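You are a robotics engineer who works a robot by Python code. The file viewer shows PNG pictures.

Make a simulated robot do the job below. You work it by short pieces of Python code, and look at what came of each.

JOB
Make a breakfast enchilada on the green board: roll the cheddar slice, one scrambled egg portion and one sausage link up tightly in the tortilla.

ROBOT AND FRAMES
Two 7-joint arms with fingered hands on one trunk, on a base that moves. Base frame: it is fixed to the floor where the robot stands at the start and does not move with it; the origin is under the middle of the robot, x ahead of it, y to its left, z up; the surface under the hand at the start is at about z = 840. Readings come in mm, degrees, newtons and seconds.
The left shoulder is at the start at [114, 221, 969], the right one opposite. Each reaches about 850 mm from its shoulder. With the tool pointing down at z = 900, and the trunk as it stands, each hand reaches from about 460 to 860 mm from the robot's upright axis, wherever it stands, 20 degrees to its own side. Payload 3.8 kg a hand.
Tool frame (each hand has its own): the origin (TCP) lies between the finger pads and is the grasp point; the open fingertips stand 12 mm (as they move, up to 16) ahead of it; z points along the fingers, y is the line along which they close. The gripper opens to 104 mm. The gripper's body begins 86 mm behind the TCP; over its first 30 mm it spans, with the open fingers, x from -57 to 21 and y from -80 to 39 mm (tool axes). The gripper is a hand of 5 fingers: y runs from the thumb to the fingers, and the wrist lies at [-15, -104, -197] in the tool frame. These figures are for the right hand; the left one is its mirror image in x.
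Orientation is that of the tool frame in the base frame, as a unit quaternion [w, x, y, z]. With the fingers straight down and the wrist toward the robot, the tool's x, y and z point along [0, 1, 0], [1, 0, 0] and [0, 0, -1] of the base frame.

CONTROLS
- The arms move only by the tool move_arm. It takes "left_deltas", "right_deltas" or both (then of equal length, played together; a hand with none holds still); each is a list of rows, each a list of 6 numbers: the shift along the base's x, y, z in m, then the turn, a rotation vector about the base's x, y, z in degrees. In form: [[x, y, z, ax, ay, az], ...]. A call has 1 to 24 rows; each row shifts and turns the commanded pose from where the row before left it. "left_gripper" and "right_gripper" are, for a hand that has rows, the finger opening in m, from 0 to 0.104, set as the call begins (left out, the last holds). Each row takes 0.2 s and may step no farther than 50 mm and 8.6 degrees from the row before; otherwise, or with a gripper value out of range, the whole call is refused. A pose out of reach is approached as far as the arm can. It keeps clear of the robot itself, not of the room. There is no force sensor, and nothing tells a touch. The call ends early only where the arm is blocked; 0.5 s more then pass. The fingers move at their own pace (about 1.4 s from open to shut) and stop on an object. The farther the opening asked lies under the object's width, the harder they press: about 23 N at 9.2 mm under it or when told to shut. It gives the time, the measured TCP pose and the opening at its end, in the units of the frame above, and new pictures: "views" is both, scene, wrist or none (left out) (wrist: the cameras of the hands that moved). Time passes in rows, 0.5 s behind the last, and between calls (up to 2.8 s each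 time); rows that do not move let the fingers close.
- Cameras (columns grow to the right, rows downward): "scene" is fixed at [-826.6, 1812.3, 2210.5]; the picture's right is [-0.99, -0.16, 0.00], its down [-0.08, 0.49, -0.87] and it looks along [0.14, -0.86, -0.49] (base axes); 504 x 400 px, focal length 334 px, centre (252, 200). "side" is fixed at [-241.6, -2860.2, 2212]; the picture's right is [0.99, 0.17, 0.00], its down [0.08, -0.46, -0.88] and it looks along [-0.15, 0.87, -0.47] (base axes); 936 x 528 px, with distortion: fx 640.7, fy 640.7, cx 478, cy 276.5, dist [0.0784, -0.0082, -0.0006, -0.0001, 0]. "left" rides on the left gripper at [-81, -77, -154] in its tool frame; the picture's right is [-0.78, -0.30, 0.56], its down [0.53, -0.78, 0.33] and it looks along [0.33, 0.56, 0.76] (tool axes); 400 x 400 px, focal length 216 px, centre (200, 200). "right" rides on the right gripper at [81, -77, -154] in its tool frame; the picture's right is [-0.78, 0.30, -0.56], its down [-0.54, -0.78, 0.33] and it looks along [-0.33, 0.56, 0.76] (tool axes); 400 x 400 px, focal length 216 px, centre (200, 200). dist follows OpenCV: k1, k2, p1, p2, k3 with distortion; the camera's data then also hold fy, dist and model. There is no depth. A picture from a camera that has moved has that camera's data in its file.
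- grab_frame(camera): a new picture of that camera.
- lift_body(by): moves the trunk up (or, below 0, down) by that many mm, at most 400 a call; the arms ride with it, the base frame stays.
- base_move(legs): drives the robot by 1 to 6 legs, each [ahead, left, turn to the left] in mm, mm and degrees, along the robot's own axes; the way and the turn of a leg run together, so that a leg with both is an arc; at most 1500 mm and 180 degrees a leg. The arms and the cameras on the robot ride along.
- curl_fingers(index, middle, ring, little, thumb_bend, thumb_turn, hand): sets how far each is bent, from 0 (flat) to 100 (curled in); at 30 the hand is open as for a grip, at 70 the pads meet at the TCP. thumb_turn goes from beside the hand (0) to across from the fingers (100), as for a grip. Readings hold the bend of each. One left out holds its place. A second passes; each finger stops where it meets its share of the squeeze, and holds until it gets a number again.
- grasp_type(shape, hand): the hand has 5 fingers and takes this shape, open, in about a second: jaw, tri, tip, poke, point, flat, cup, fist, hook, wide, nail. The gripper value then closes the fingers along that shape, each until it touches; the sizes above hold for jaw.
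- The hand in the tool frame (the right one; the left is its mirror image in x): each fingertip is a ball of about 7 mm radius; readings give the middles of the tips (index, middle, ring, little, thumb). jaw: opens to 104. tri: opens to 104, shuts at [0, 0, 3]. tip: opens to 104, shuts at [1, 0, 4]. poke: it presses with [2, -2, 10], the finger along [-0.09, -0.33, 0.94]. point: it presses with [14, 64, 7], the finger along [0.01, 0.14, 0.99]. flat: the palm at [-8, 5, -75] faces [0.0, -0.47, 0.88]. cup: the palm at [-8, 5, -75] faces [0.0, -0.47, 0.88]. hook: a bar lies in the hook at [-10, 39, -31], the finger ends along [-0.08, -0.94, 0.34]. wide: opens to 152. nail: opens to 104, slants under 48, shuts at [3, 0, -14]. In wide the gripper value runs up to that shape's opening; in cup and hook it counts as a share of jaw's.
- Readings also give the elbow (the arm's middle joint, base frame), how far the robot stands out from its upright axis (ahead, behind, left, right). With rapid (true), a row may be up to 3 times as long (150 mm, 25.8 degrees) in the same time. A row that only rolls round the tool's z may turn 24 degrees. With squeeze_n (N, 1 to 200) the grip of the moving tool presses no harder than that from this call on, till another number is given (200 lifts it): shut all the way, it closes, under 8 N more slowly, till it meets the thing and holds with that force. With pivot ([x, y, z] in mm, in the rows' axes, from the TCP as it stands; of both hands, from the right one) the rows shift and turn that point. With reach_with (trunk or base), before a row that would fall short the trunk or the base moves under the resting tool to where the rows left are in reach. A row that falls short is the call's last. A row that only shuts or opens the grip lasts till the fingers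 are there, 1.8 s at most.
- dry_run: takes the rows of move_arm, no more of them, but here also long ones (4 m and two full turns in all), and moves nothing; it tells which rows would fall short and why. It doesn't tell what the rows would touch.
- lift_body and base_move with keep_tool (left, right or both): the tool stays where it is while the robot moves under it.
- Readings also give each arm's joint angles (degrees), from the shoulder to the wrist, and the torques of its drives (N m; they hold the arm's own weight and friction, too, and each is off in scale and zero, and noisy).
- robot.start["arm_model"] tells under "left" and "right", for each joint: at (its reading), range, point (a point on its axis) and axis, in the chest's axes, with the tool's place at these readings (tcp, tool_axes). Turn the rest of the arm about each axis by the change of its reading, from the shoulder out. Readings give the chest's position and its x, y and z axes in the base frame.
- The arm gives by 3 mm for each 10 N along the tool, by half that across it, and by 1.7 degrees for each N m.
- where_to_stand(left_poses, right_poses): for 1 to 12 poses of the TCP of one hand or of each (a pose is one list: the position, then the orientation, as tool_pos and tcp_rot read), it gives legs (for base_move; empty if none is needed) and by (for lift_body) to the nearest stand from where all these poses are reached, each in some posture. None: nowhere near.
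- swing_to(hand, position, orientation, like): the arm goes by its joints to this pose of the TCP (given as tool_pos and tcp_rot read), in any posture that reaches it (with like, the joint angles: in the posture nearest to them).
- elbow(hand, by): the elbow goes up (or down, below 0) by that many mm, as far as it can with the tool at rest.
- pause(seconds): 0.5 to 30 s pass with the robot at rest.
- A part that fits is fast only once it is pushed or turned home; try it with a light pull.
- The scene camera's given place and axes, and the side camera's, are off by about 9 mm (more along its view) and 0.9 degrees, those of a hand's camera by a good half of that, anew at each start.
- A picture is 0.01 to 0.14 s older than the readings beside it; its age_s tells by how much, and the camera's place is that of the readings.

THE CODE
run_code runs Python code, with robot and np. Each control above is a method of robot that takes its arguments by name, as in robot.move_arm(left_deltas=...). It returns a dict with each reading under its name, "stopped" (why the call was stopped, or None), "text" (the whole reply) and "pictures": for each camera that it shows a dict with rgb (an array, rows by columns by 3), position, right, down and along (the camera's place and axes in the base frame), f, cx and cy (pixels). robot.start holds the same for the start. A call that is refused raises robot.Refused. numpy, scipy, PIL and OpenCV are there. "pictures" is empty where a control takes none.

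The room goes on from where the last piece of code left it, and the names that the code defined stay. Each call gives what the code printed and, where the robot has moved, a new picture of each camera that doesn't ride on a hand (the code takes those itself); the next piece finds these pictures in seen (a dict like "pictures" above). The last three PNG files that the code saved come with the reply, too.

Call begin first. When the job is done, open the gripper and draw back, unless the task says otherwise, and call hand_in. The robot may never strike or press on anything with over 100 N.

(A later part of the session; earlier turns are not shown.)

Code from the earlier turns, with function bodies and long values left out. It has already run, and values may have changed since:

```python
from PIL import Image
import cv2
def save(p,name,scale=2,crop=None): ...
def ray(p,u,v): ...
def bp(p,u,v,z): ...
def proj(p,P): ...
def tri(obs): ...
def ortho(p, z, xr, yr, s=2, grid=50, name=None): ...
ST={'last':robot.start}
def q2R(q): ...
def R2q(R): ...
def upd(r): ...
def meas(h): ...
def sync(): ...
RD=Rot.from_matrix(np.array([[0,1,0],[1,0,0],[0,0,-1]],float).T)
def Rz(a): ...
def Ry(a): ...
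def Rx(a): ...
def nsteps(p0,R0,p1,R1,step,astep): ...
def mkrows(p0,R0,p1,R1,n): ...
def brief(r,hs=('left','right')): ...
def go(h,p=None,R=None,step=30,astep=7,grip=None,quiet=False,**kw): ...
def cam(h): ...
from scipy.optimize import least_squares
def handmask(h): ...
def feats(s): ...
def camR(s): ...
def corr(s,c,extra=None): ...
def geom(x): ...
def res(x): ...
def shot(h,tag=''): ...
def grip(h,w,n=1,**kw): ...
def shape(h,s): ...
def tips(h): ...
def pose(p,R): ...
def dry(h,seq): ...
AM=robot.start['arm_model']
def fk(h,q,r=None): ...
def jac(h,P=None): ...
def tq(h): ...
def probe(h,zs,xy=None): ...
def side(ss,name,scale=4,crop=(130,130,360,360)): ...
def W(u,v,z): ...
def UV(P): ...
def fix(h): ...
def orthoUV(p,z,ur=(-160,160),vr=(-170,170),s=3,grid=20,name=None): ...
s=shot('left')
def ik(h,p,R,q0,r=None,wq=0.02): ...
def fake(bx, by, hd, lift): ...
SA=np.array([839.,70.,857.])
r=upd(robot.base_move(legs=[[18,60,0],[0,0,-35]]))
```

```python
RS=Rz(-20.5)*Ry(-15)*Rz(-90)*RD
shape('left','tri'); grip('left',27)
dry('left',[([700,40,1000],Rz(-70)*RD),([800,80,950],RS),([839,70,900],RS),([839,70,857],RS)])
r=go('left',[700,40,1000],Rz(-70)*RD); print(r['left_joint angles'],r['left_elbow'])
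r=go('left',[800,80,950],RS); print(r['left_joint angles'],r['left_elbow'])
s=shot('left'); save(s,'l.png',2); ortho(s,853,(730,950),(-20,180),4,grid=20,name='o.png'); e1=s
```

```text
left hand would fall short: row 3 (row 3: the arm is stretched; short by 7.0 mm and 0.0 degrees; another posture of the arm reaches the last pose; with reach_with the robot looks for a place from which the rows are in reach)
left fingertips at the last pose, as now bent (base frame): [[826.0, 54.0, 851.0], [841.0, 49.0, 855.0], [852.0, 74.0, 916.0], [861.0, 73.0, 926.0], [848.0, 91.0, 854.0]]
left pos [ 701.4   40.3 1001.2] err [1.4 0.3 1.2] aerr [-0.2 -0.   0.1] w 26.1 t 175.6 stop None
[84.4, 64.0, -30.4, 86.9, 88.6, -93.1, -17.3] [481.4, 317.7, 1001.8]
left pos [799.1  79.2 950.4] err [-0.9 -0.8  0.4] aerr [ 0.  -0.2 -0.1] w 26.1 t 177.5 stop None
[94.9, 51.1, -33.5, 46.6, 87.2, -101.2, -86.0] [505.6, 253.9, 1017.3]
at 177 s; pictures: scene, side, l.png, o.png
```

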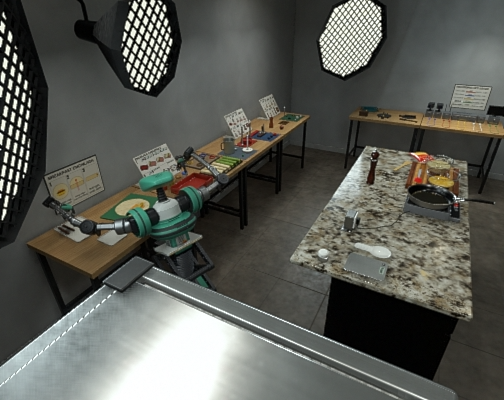

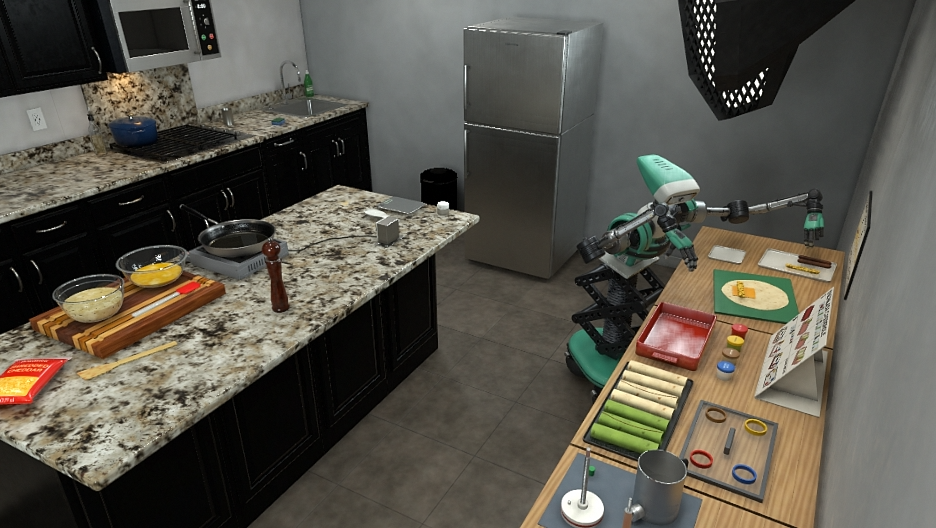

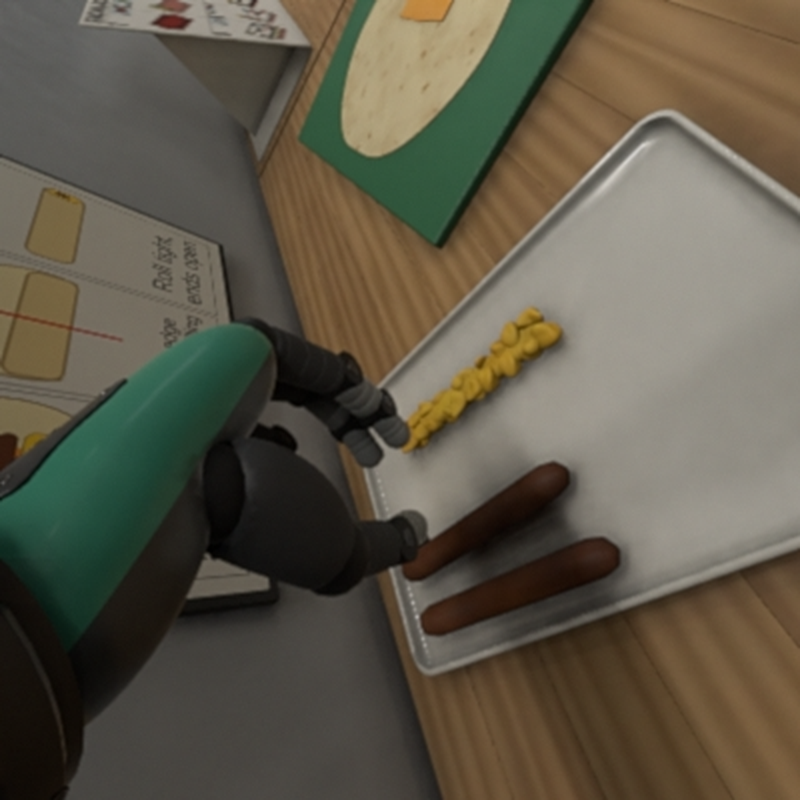

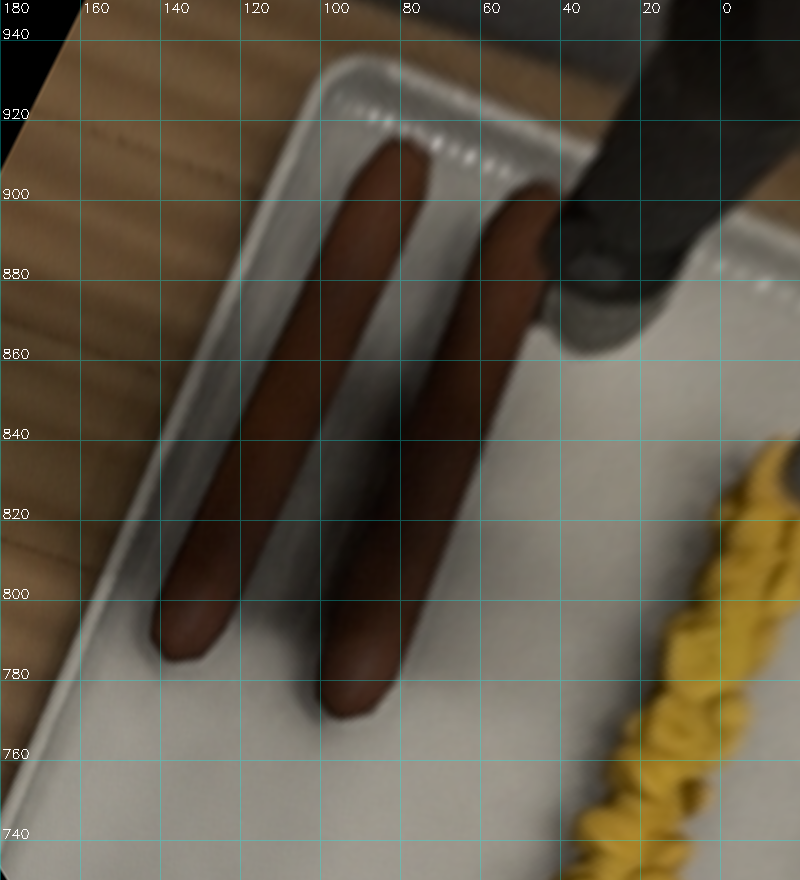

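```python
RS=Rz(-20.5)*Ry(-19)*Rz(-90)*RD
SA=np.array([833.,69.8])
dry('left',[([*SA,885],RS),([*SA,857],RS)])
r=go('left',[820,75,900],RS,step=15); fix('left')
r=go('left',[*SA,882],RS,step=10); print(r['left_joint angles'],r['left_elbow']); print(np.round(tips('left'),1))
s=shot('left'); save(s,'l.png',2); im=ortho(s,853,(730,950),(-20,180),4,grid=20)
for t in tips('left')[[0,1,4]]: cv2.circle(im,(int((180-t[1])*4),int((950-t[0])*4)),28,(255,0,0),1)
Image.fromarray(im).save('o.png')
```

```text
every row is in reach
left fingertips at the last pose, as now bent (base frame): [[820.0, 53.0, 851.0], [835.0, 48.0, 856.0], [842.0, 75.0, 918.0], [850.0, 74.0, 928.0], [843.0, 90.0, 855.0]]
left pos [820.8  74.7 901.5] err [ 0.8 -0.3  1.5] aerr [-0.3 -0.  -0.1] w 26.1 t 178.9 stop None
left pos [832.5  70.9 881.3] err [-0.5  1.1 -0.7] aerr [0.3 0.1 0.1] w 26.1 t 180.0 stop None
[90.6, 47.8, -33.0, 38.6, 85.4, -92.6, -96.4] [506.8, 237.4, 999.7]
[[818.3  54.2 874.8]
 [833.7  49.6 879.9]
 [840.7  75.2 941.2]
 [848.8  74.5 952. ]
 [841.1  91.1 878.8]]
at 180 s; pictures: scene, side, l.png, o.png
```

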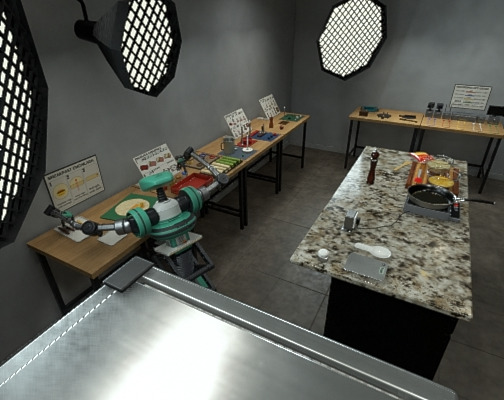

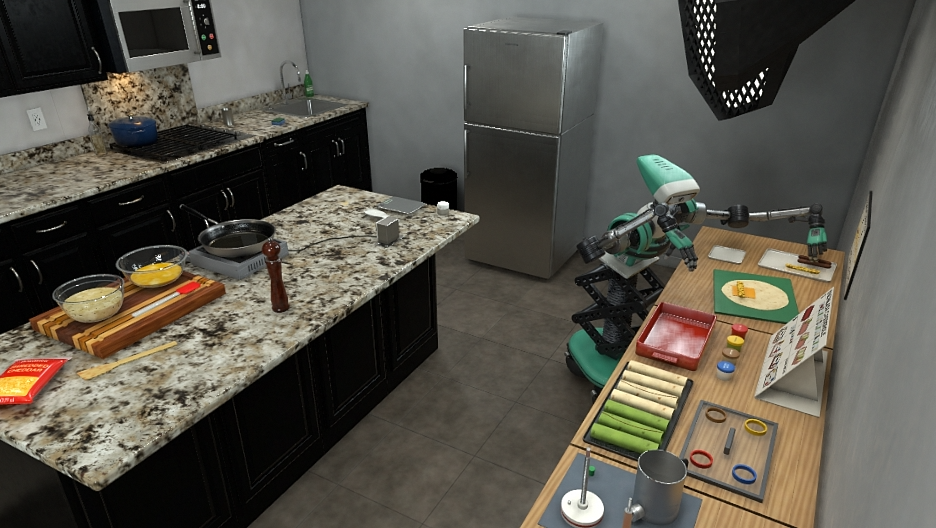

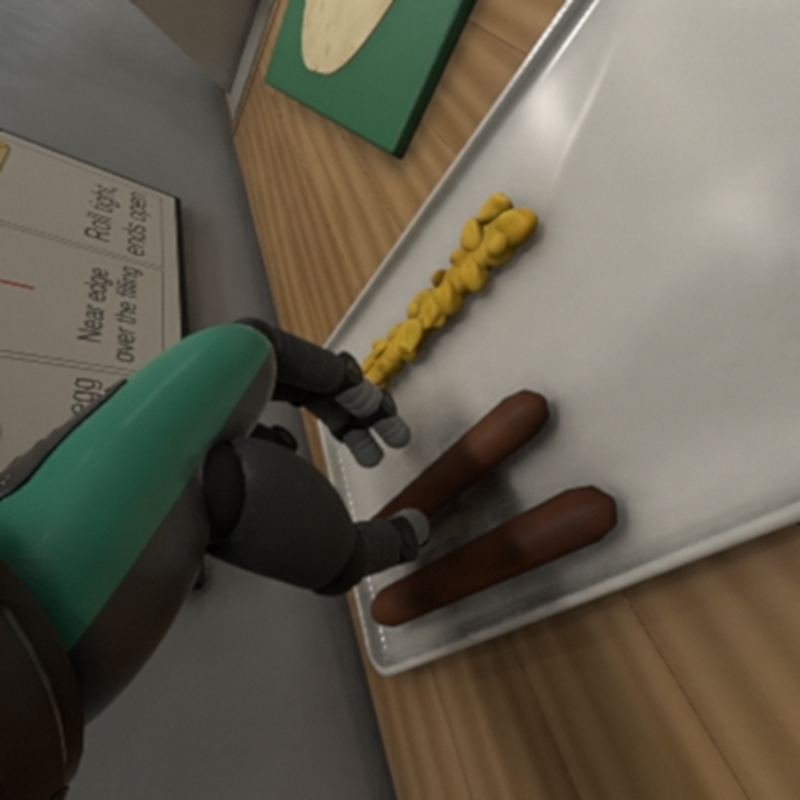

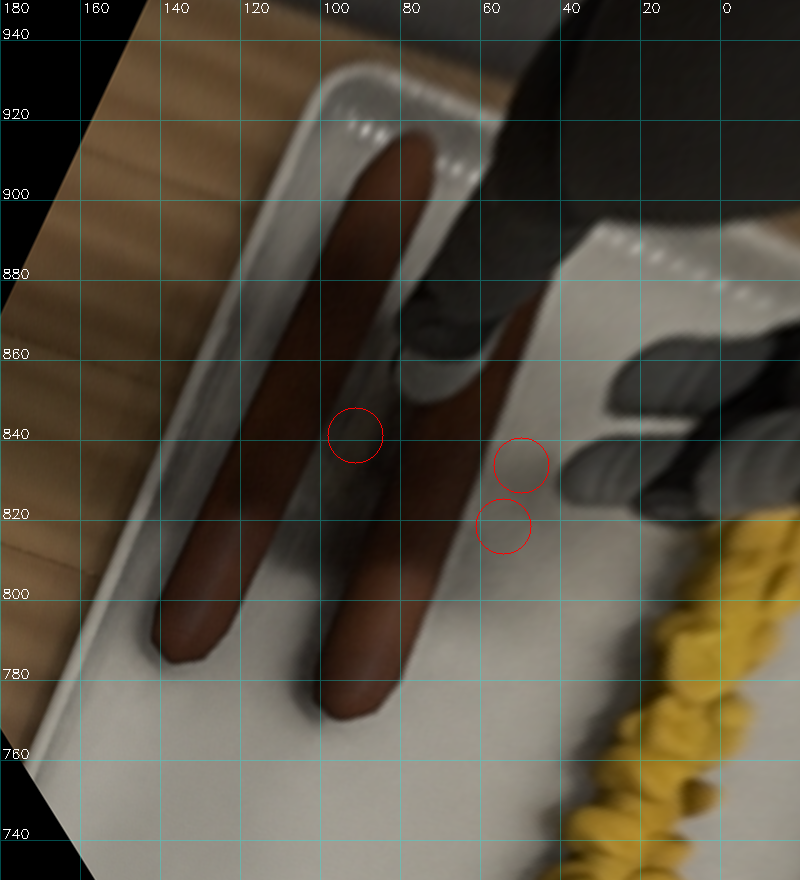

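```python
SA=np.array([833.,67.3])
go('left',[*SA,868],RS,step=5)
probe('left',[863,861,860])
s1=shot('left')
r=grip('left',0,n=7,squeeze_n=3); print(r['left_grip_width'],r['left_fingertips'],tq('left'))
s2=shot('left')
r=go('left',[SA[0]-4,SA[1]+1.5,885],None,step=6); print(r['left_fingertips'])
s3=shot('left')
side([s1,s2,s3],'l.png',2.6)
```

```text
left pos [832.9  67.9 867.5] err [-0.1  0.6 -0.5] aerr [0.3 0.1 0.1] w 26.1 t 180.8 stop None
863 [ 0.3  1.6 -0.2] [14.51  3.25  4.27  4.03  0.91  0.21  0.13] [856.3 861.4 860.3] 26.1
861 [-0.9  1.   0.5] [14.21  2.43  4.09  3.45  0.82  0.23  0.09] [855.  860.1 859. ] 26.1
860 [-0.8  0.8  1.3] [12.91  2.22  3.83  3.12  0.59  0.29  0.09] [854.8 859.9 858.8] 26.1
14.7 [[-7.6, 15.6, 3.5], [8.3, 15.4, 4.6], [24.5, -6.5, -60.5], [36.7, -7.3, -65.6], [0.7, -16.6, 2.0]] [13.02  3.42  3.28  2.98  0.3   0.09  0.12]
left pos [828.6  71.  884.3] err [-0.4  2.2 -0.7] aerr [0.3 0.1 0.1] w 14.6 t 185.8 stop None
[[-7.6, 15.6, 3.5], [8.3, 15.4, 4.6], [24.5, -6.5, -60.5], [36.7, -7.3, -65.6], [0.7, -16.6, 2.0]]
at 186 s; pictures: scene, side, l.png
```

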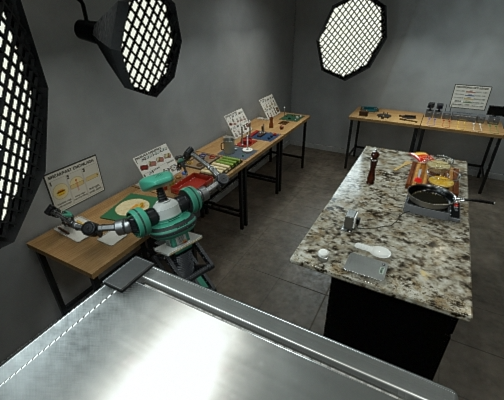

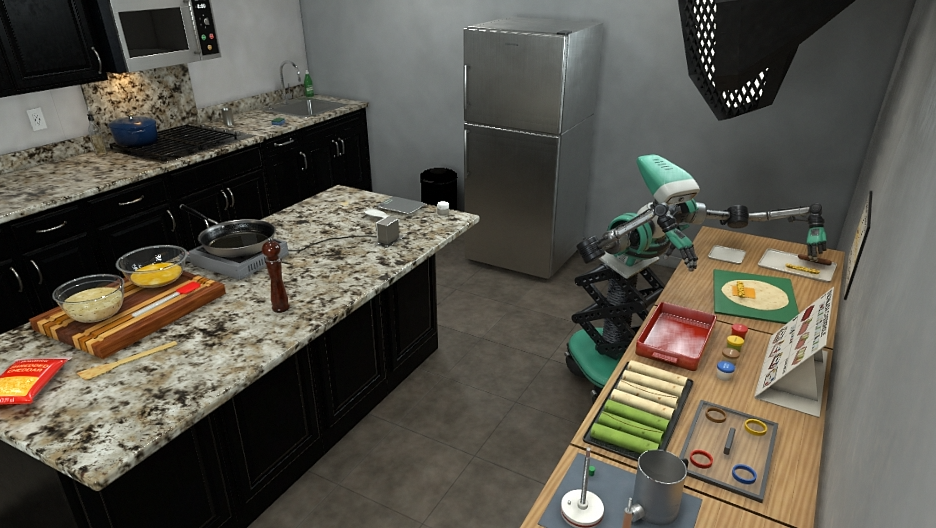

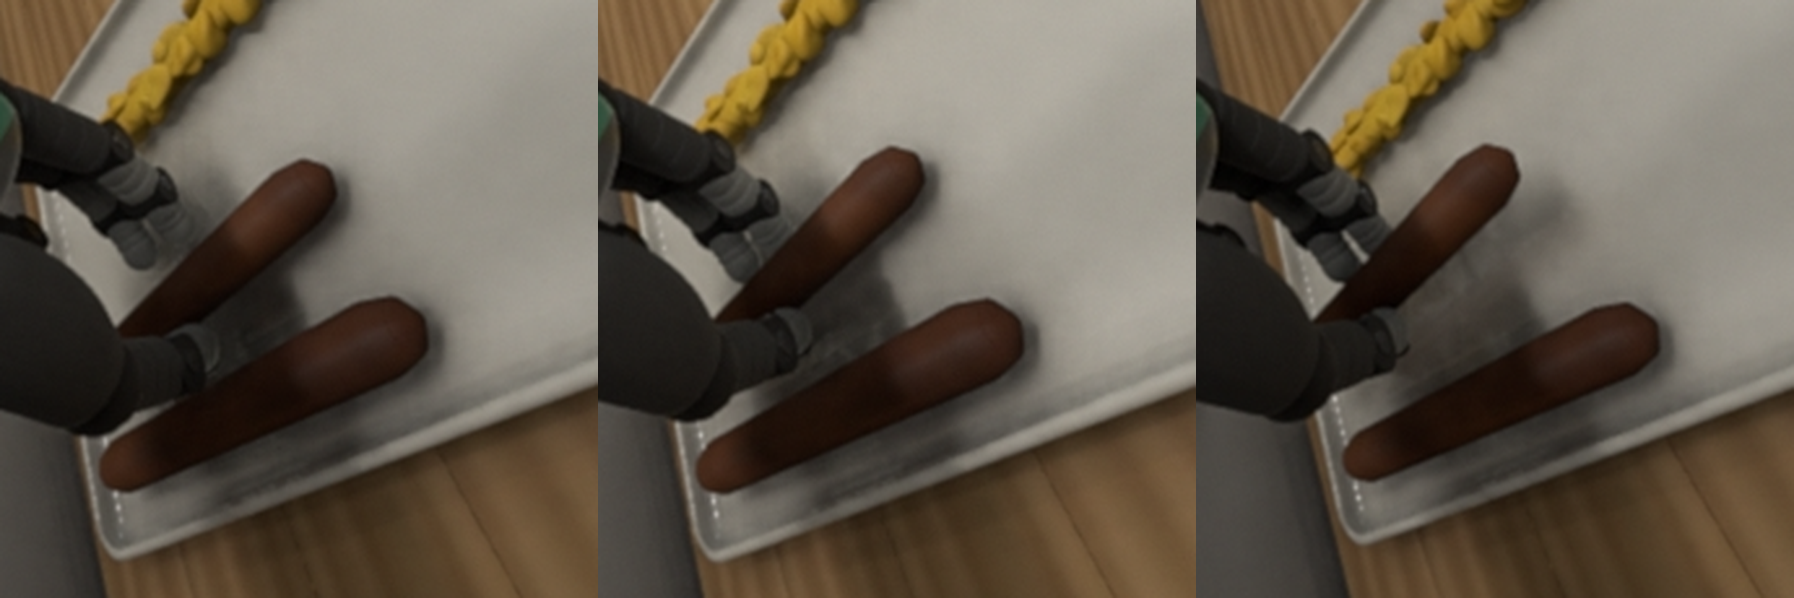

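```python
def RSy(a): return Rz(a)*Ry(-19)*Rz(-90)*RD
dry('left',[([740,70,905],RSy(-20.5)),([640,-80,905],RSy(30)),(W(0,0,905),RSy(79)),(W(-2,0,873),RSy(79))])
r=go('left',[810,75,903],None,step=8)
r=go('left',[740,60,905],RSy(-10),step=12,astep=4)
s1=shot('left'); print(r['left_elbow'])
r=go('left',[640,-80,908],RSy(30),step=15,astep=4); print(r['left_elbow'])
s2=shot('left')
side([s1,s2],'l.png',2,None)
```

```text
every row is in reach
left fingertips at the last pose, as now bent (base frame): [[515.0, -284.0, 865.0], [517.0, -268.0, 871.0], [495.0, -270.0, 937.0], [496.0, -260.0, 946.0], [485.0, -271.0, 869.0]]
left pos [809.4  76.9 903.1] err [-0.6  1.9  0.1] aerr [0.3 0.1 0.1] w 16.0 t 187.0 stop None
left pos [739.7  61.1 903.9] err [-0.3  1.1 -1.1] aerr [ 0.3 -0.1 -0.1] w 16.1 t 188.6 stop None
[457.5, 349.4, 974.1]
left pos [640.5 -78.2 905.1] err [ 0.5  1.8 -2.9] aerr [0.3 0.1 0.2] w 16.1 t 191.4 stop None
[489.8, 278.5, 952.3]
at 191 s; pictures: scene, side, l.png
```

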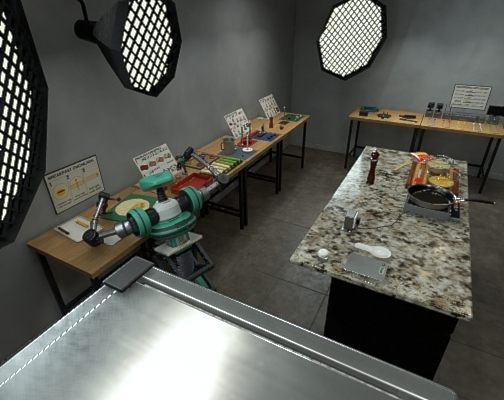

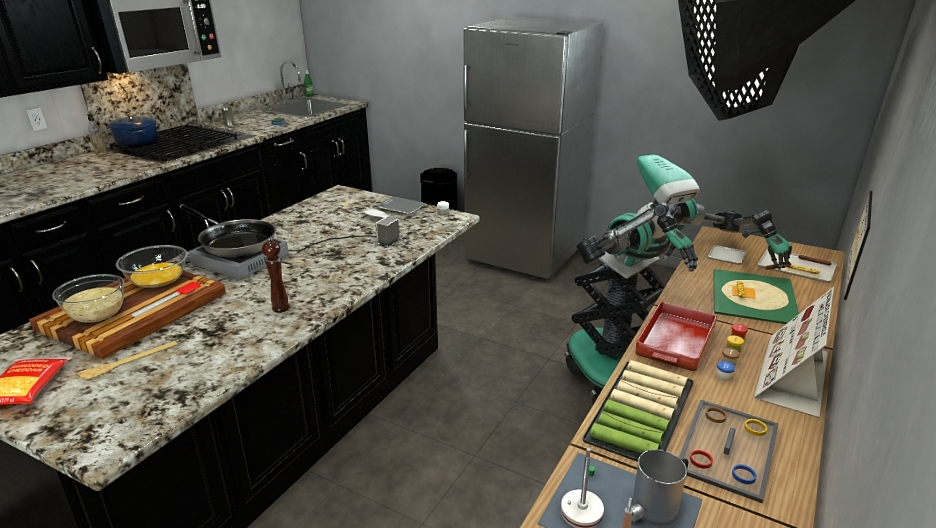

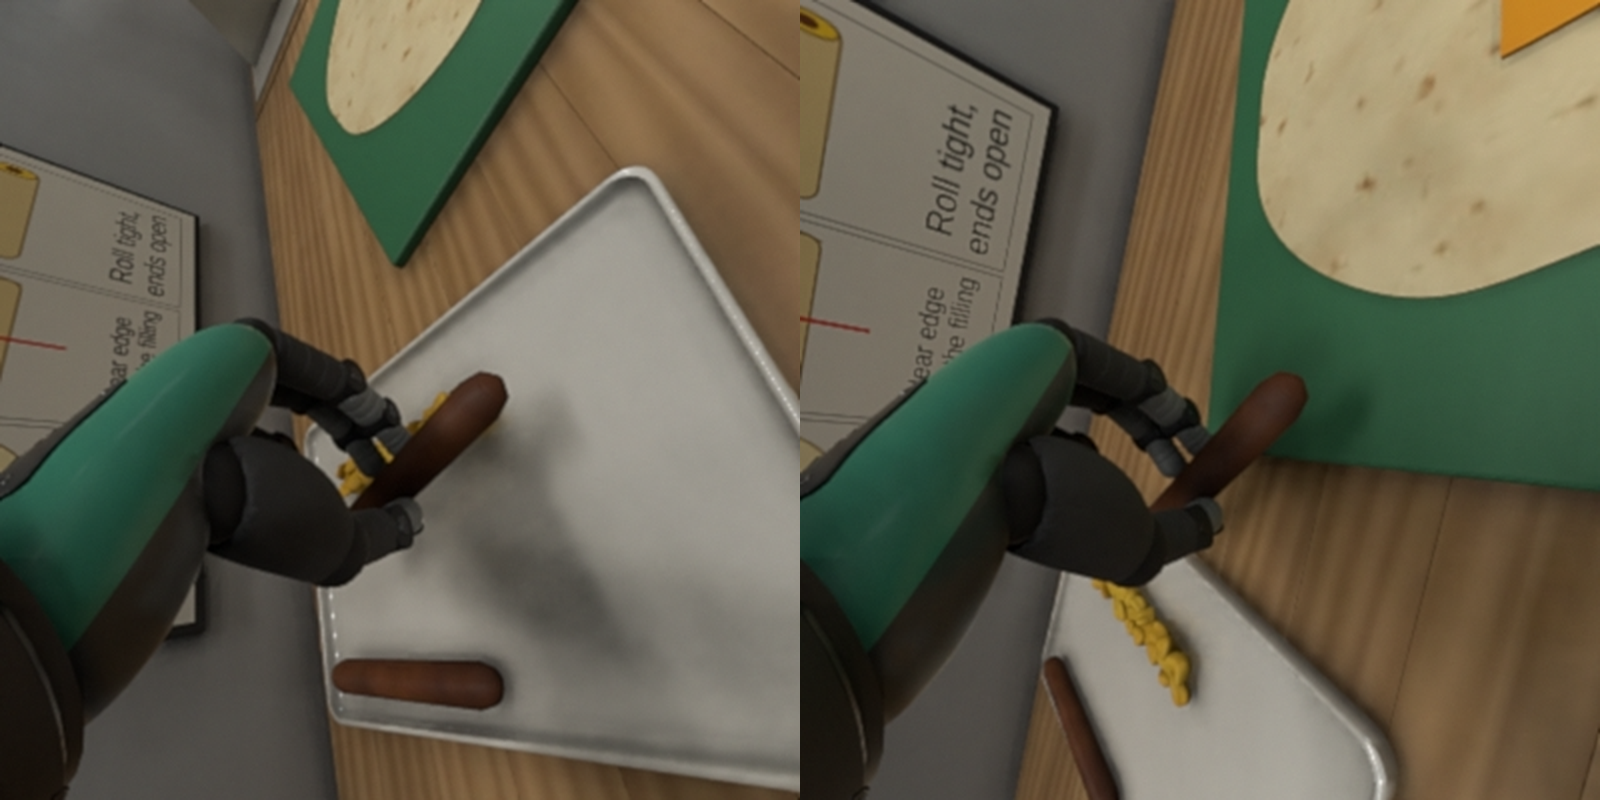

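```python
r=upd(robot.lift_body(by=90,keep_tool='left')); print(r['stopped'],r['left_elbow'],r['left_tool_pos'],r['right_tool_pos']); sync()
r=go('left',W(20,40,908),RSy(60),step=15,astep=4); print(r['left_elbow'],r['left_joint angles'])
r=go('left',W(0,0,900),RSy(79),step=10,astep=4); print(r['left_elbow'],r['left_joint angles'])
s=shot('left'); save(s,'l.png',2); orthoUV(s,893,name='o.png');
```

```text
None [449.4, 293.4, 1027.2] [640.0, -79.1, 904.4] [153.5, -499.2, 1171.6]
left pos [ 526.2 -237.2  908.9] err [-0.5  1.5  0.9] aerr [-0.1  0.2  0.3] w 16.1 t 196.7 stop None
[426.5, 85.6, 1015.4] [71.3, 12.4, -61.4, 86.4, 17.9, -104.0, 49.1]
left pos [ 502.2 -275.2  902.7] err [0.2 0.8 2.7] aerr [-0.2  0.1 -0. ] w 16.1 t 198.2 stop None
[387.6, 20.2, 1035.9] [75.7, -3.0, -63.1, 65.6, 14.2, -110.7, 63.7]
at 198 s; pictures: scene, side, l.png, o.png
```

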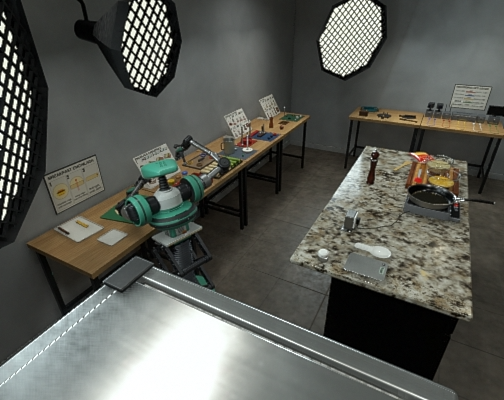

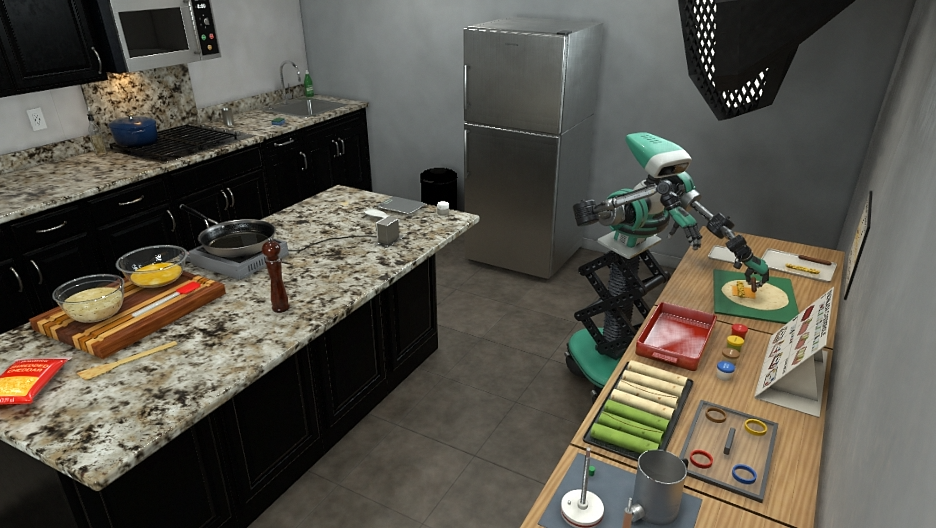

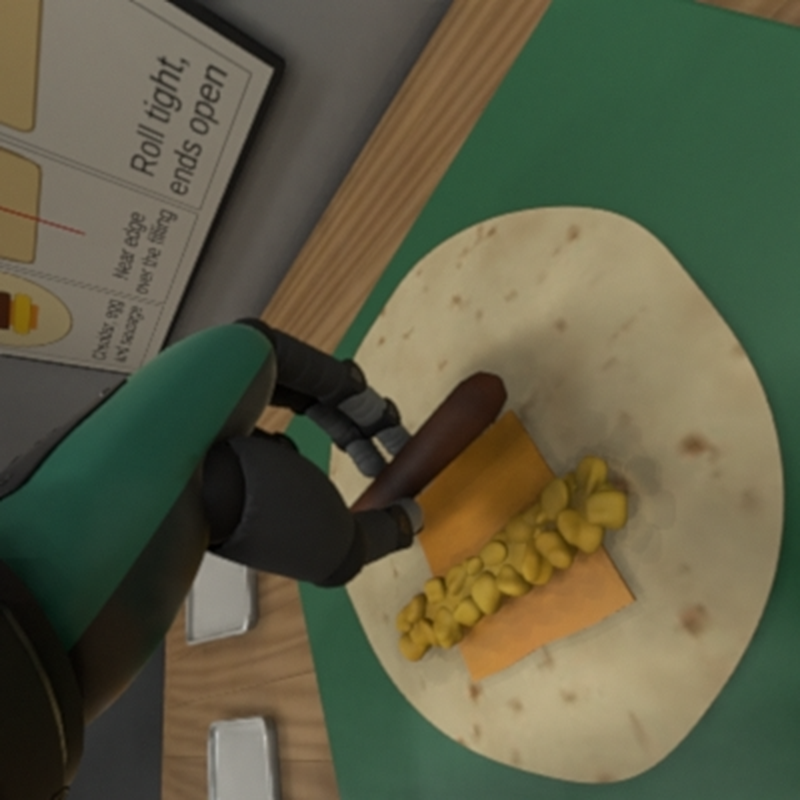

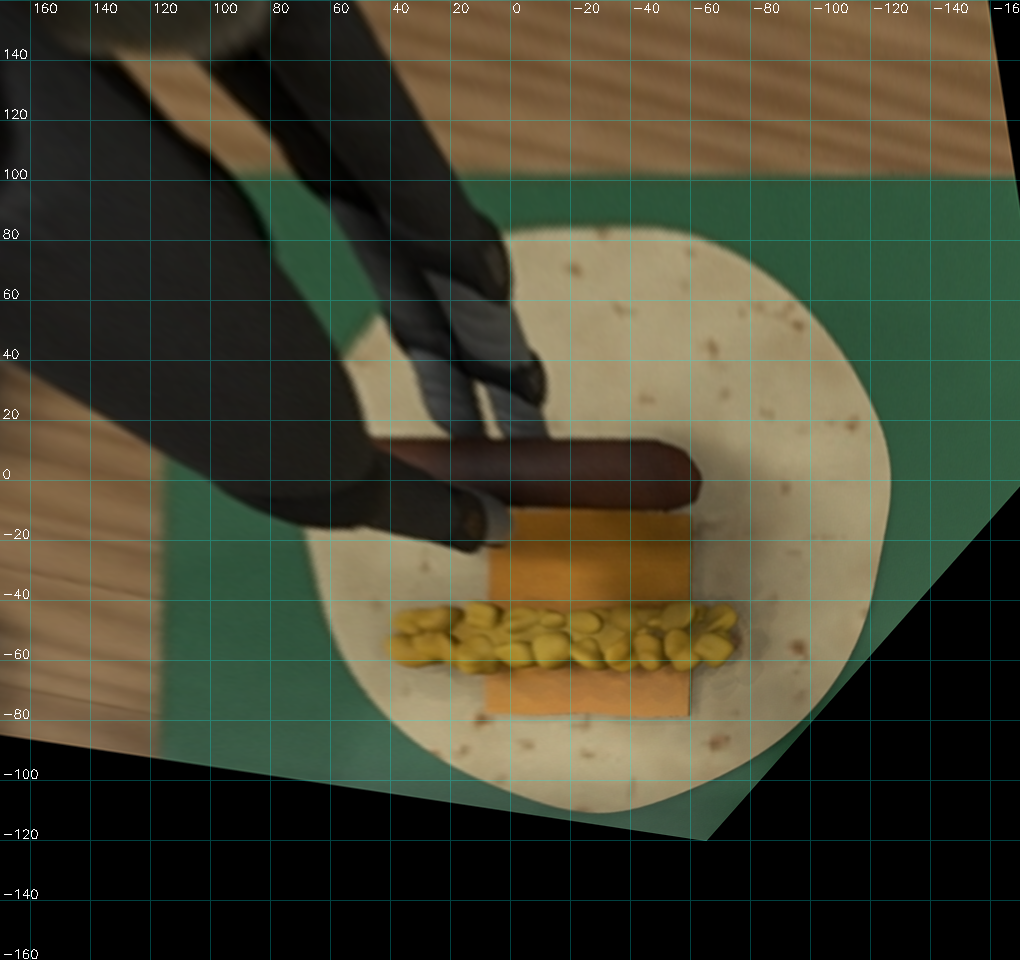

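```python
fix('left')
go('left',W(-4,-2,882),RSy(79),step=6)
probe('left',[877,875,874,873])
s1=shot('left')
r=grip('left',23,n=3); print(r['left_grip_width'])
s2=shot('left')
go('left',W(-4,-2,905),None,step=8)
s3=shot('left'); side([s1,s2,s3],'l.png',2.6); orthoUV(s3,863,name='o.png');
```

```text
left pos [ 500.5 -278.4  881.6] err [ 2.7 -0.9 -0.4] aerr [-0.1  0.1  0.4] w 16.1 t 199.3 stop None
877 [ 0.7  0.3 -1.5] [15.85 -3.42  5.62  2.56 -0.84 -0.32  0.19] [868.8 873.8 873.8] 16.1
875 [ 0.4 -2.3 -1.4] [15.4  -3.33  5.7   2.21 -0.79 -0.26  0.16] [866.9 871.9 871.9] 16.1
874 [-0.9 -1.  -1. ] [15.35 -3.48  5.7   1.92 -0.64 -0.21  0.13] [866.3 871.3 870.5] 16.1
873 [-0.4 -2.  -2.1] [14.65 -3.31  5.21  1.43 -0.52 -0.31  0.12] [864.2 869.2 867.4] 16.1
23.1
left pos [ 495.5 -278.9  904.5] err [-2.3 -1.4 -0.5] aerr [-0.1 -0.1  0.4] w 24.4 t 204.3 stop None
at 204 s; pictures: scene, side, l.png, o.png
```

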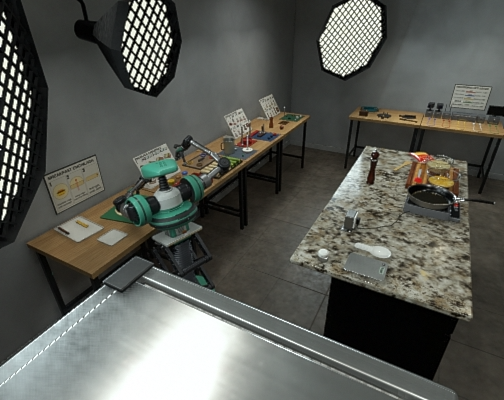

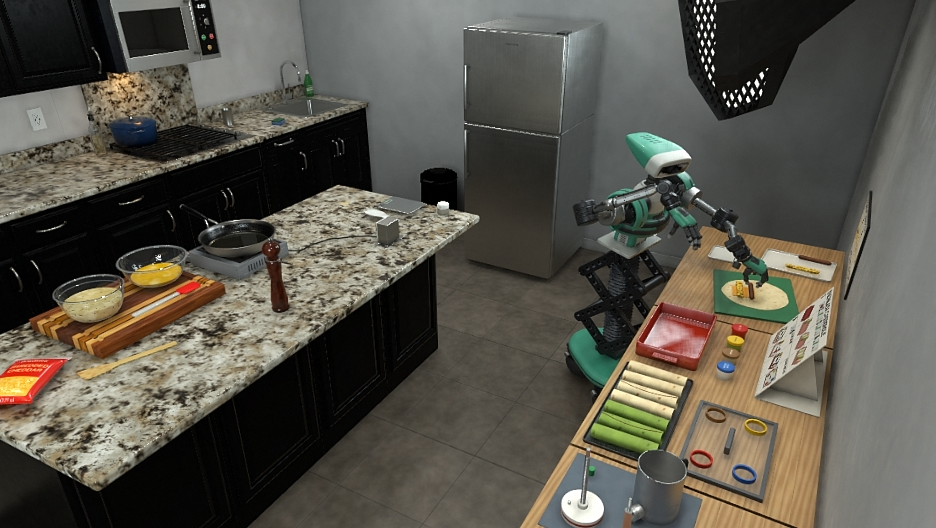

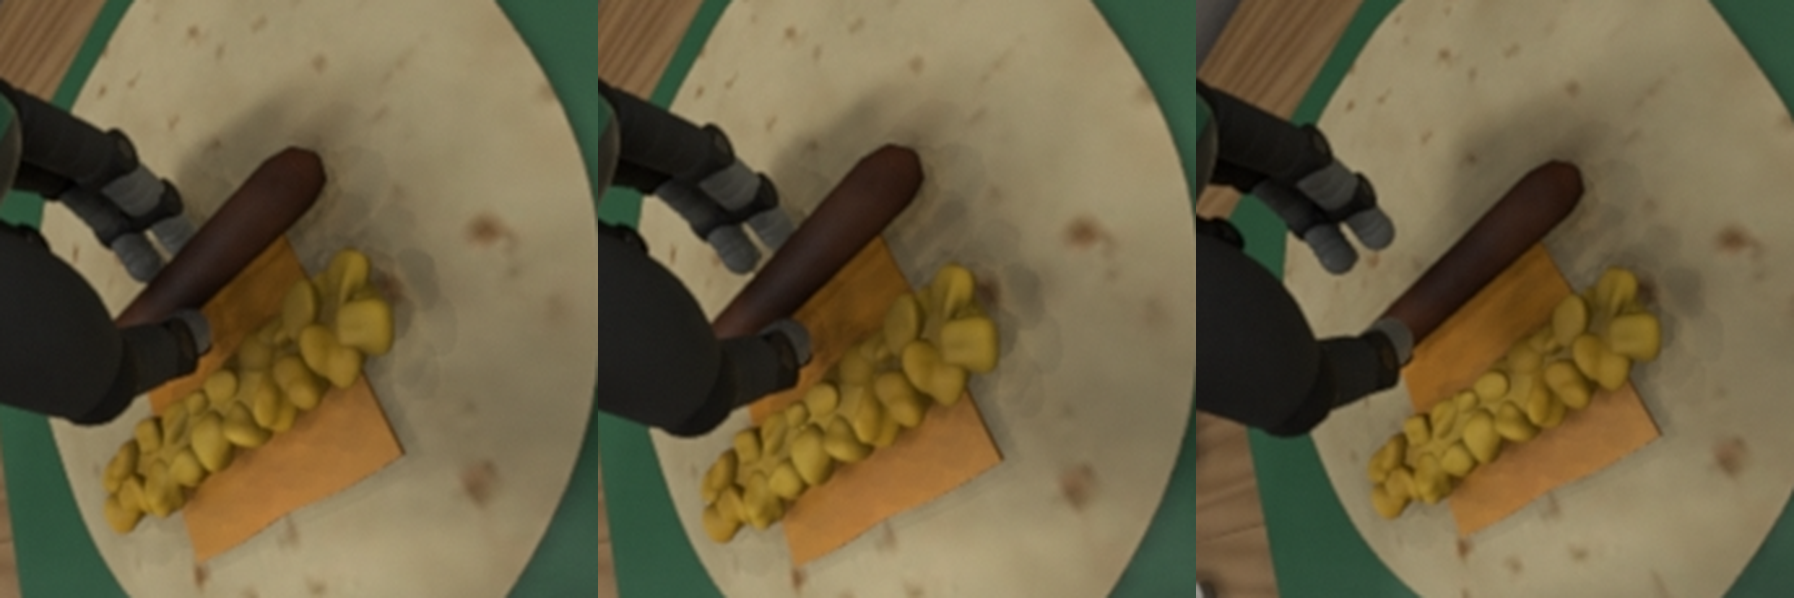

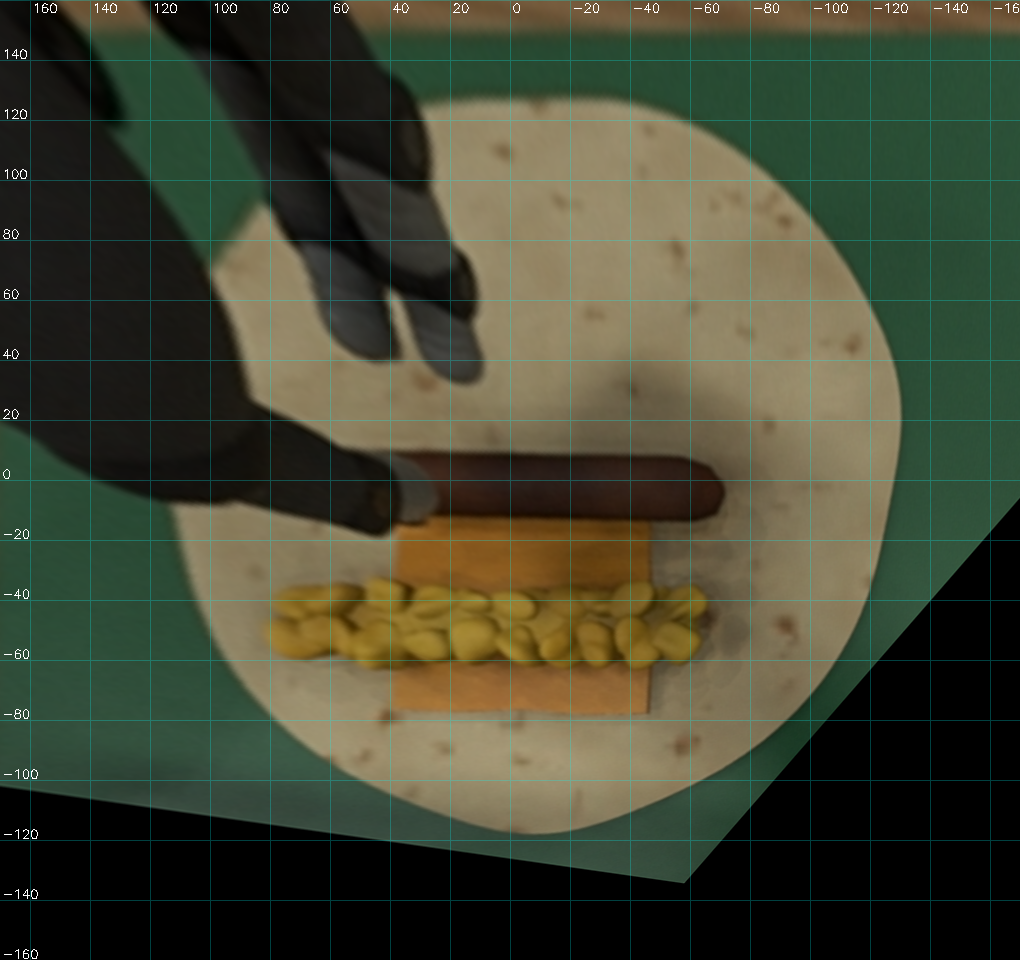

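```python
go('left',W(-4,-2,1000),Rz(-25)*RD,step=20,grip=80)
dry('right',[([-150,-560,1120],Rz(-35)*Ry(15)*RD)])
r=go('right',[-120,-540,1130],Rz(-35)*Ry(15)*RD); b1=shot('right')
r=go('right',[-220,-480,1080],Rz(-20)*Rx(10)*Ry(10)*RD); b2=shot('right')
side([b1,b2],'r.png',2,None)
a=ortho(b1,0,(-500,600),(-900,400),0.7,grid=100);b=ortho(b2,0,(-500,600),(-900,400),0.7,grid=100)
Image.fromarray(np.hstack([a,b])).save('o.png')
```

```text
left pos [ 495.7 -276.8  998.4] err [-2.1  0.7 -1.6] aerr [ 0.2 -0.1 -0. ] w 79.1 t 205.8 stop None
every row is in reach
right fingertips at the last pose, as now bent (base frame): [[-102.0, -588.0, 1102.0], [-111.0, -602.0, 1101.0], [-120.0, -616.0, 1105.0], [-126.0, -630.0, 1124.0], [-198.0, -528.0, 1133.0]]
right pos [-123.  -540.1 1131.9] err [-3.  -0.1  1.9] aerr [-0.3  0.1  0.2] w 103.7 t 208.2 stop None
right pos [-223.4 -481.8 1081.9] err [-3.4 -1.8  1.9] aerr [-0.3  0.  -0.4] w 103.7 t 210.3 stop None
at 210 s; pictures: scene, side, r.png, o.png
```

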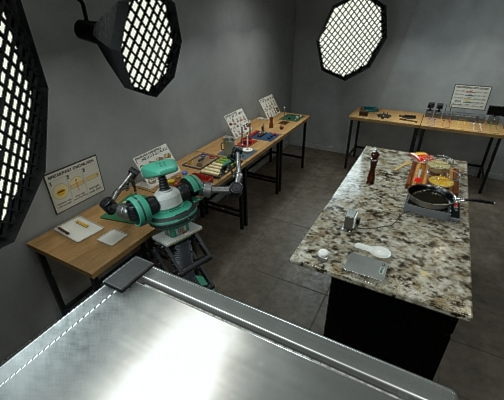

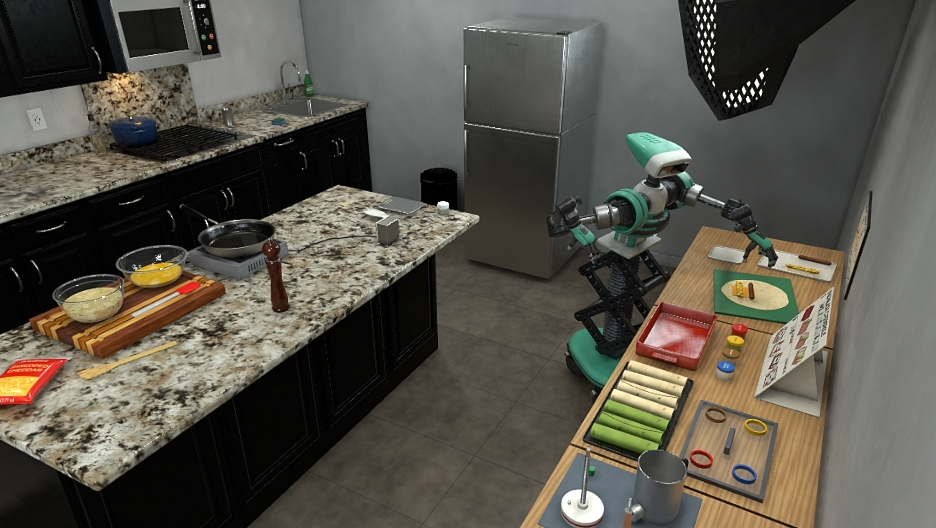

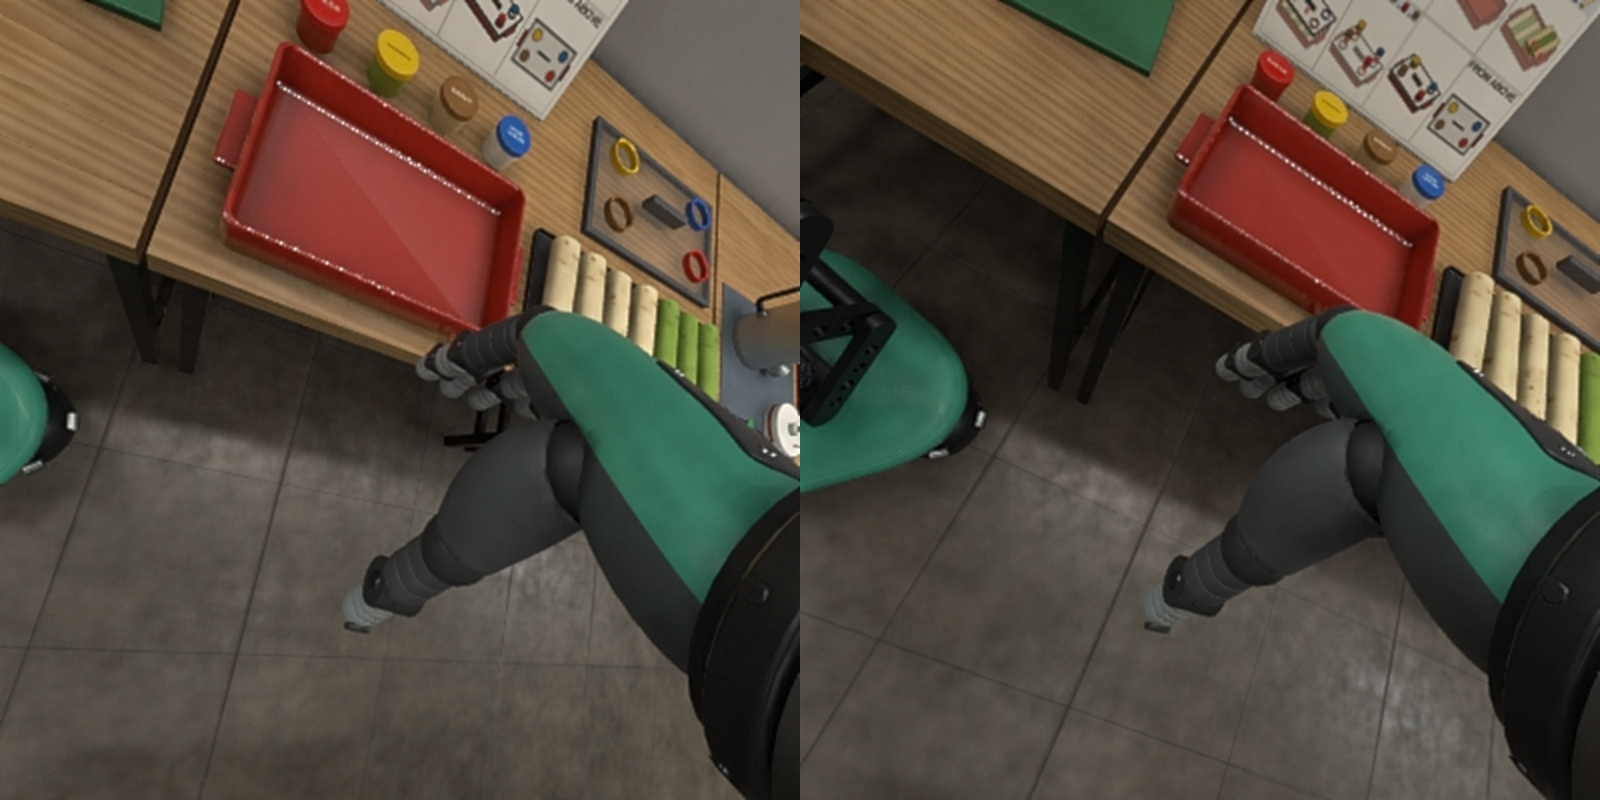

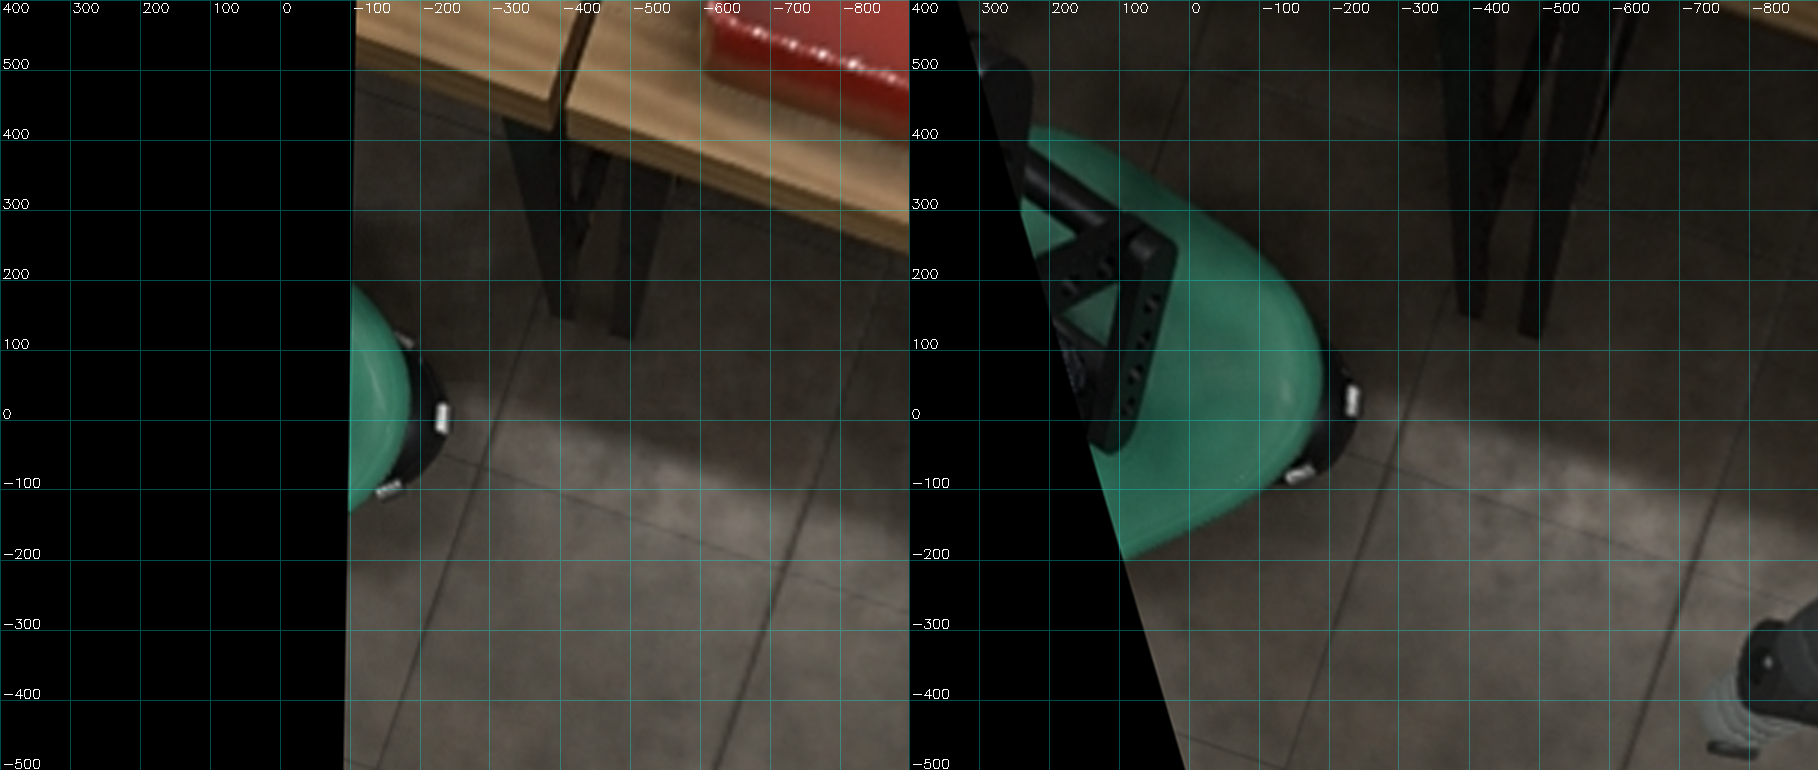

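```python
go('right',[100,-520,1150],Rz(-35)*RD)
go('left',[560,-200,1080],Rz(-35)*RD)
def drive_to(x,y,hd,**kw):
    bx,by,bh=ST['last']['robot x, y, heading']
    d=Rz(-bh).apply([x-bx,y-by,0])
    r=upd(robot.base_move(legs=[[float(d[0]),float(d[1]),0],[0,0,float(hd-bh)]],**kw)); sync()
    print(r['stopped'],r['robot x, y, heading'],r['left_tool_pos'],r['right_tool_pos']); return r
r=upd(robot.base_move(legs=[[0,0,20]])); sync()
r=drive_to(-42,-95,-13)
```

```text
right pos [ 101.7 -520.2 1148.7] err [ 1.7 -0.2 -1.3] aerr [-0.1  0.2  0. ] w 103.7 t 213.6 stop None
left pos [ 560.9 -199.9 1080.4] err [0.9 0.1 0.4] aerr [-0.1  0.1  0.2] w 79.1 t 215.1 stop None
None [-45.0, -91.8, -13.2] [558.8, -136.1, 1079.6] [250.4, -601.4, 1148.6]
at 219 s; pictures: scene, side
```

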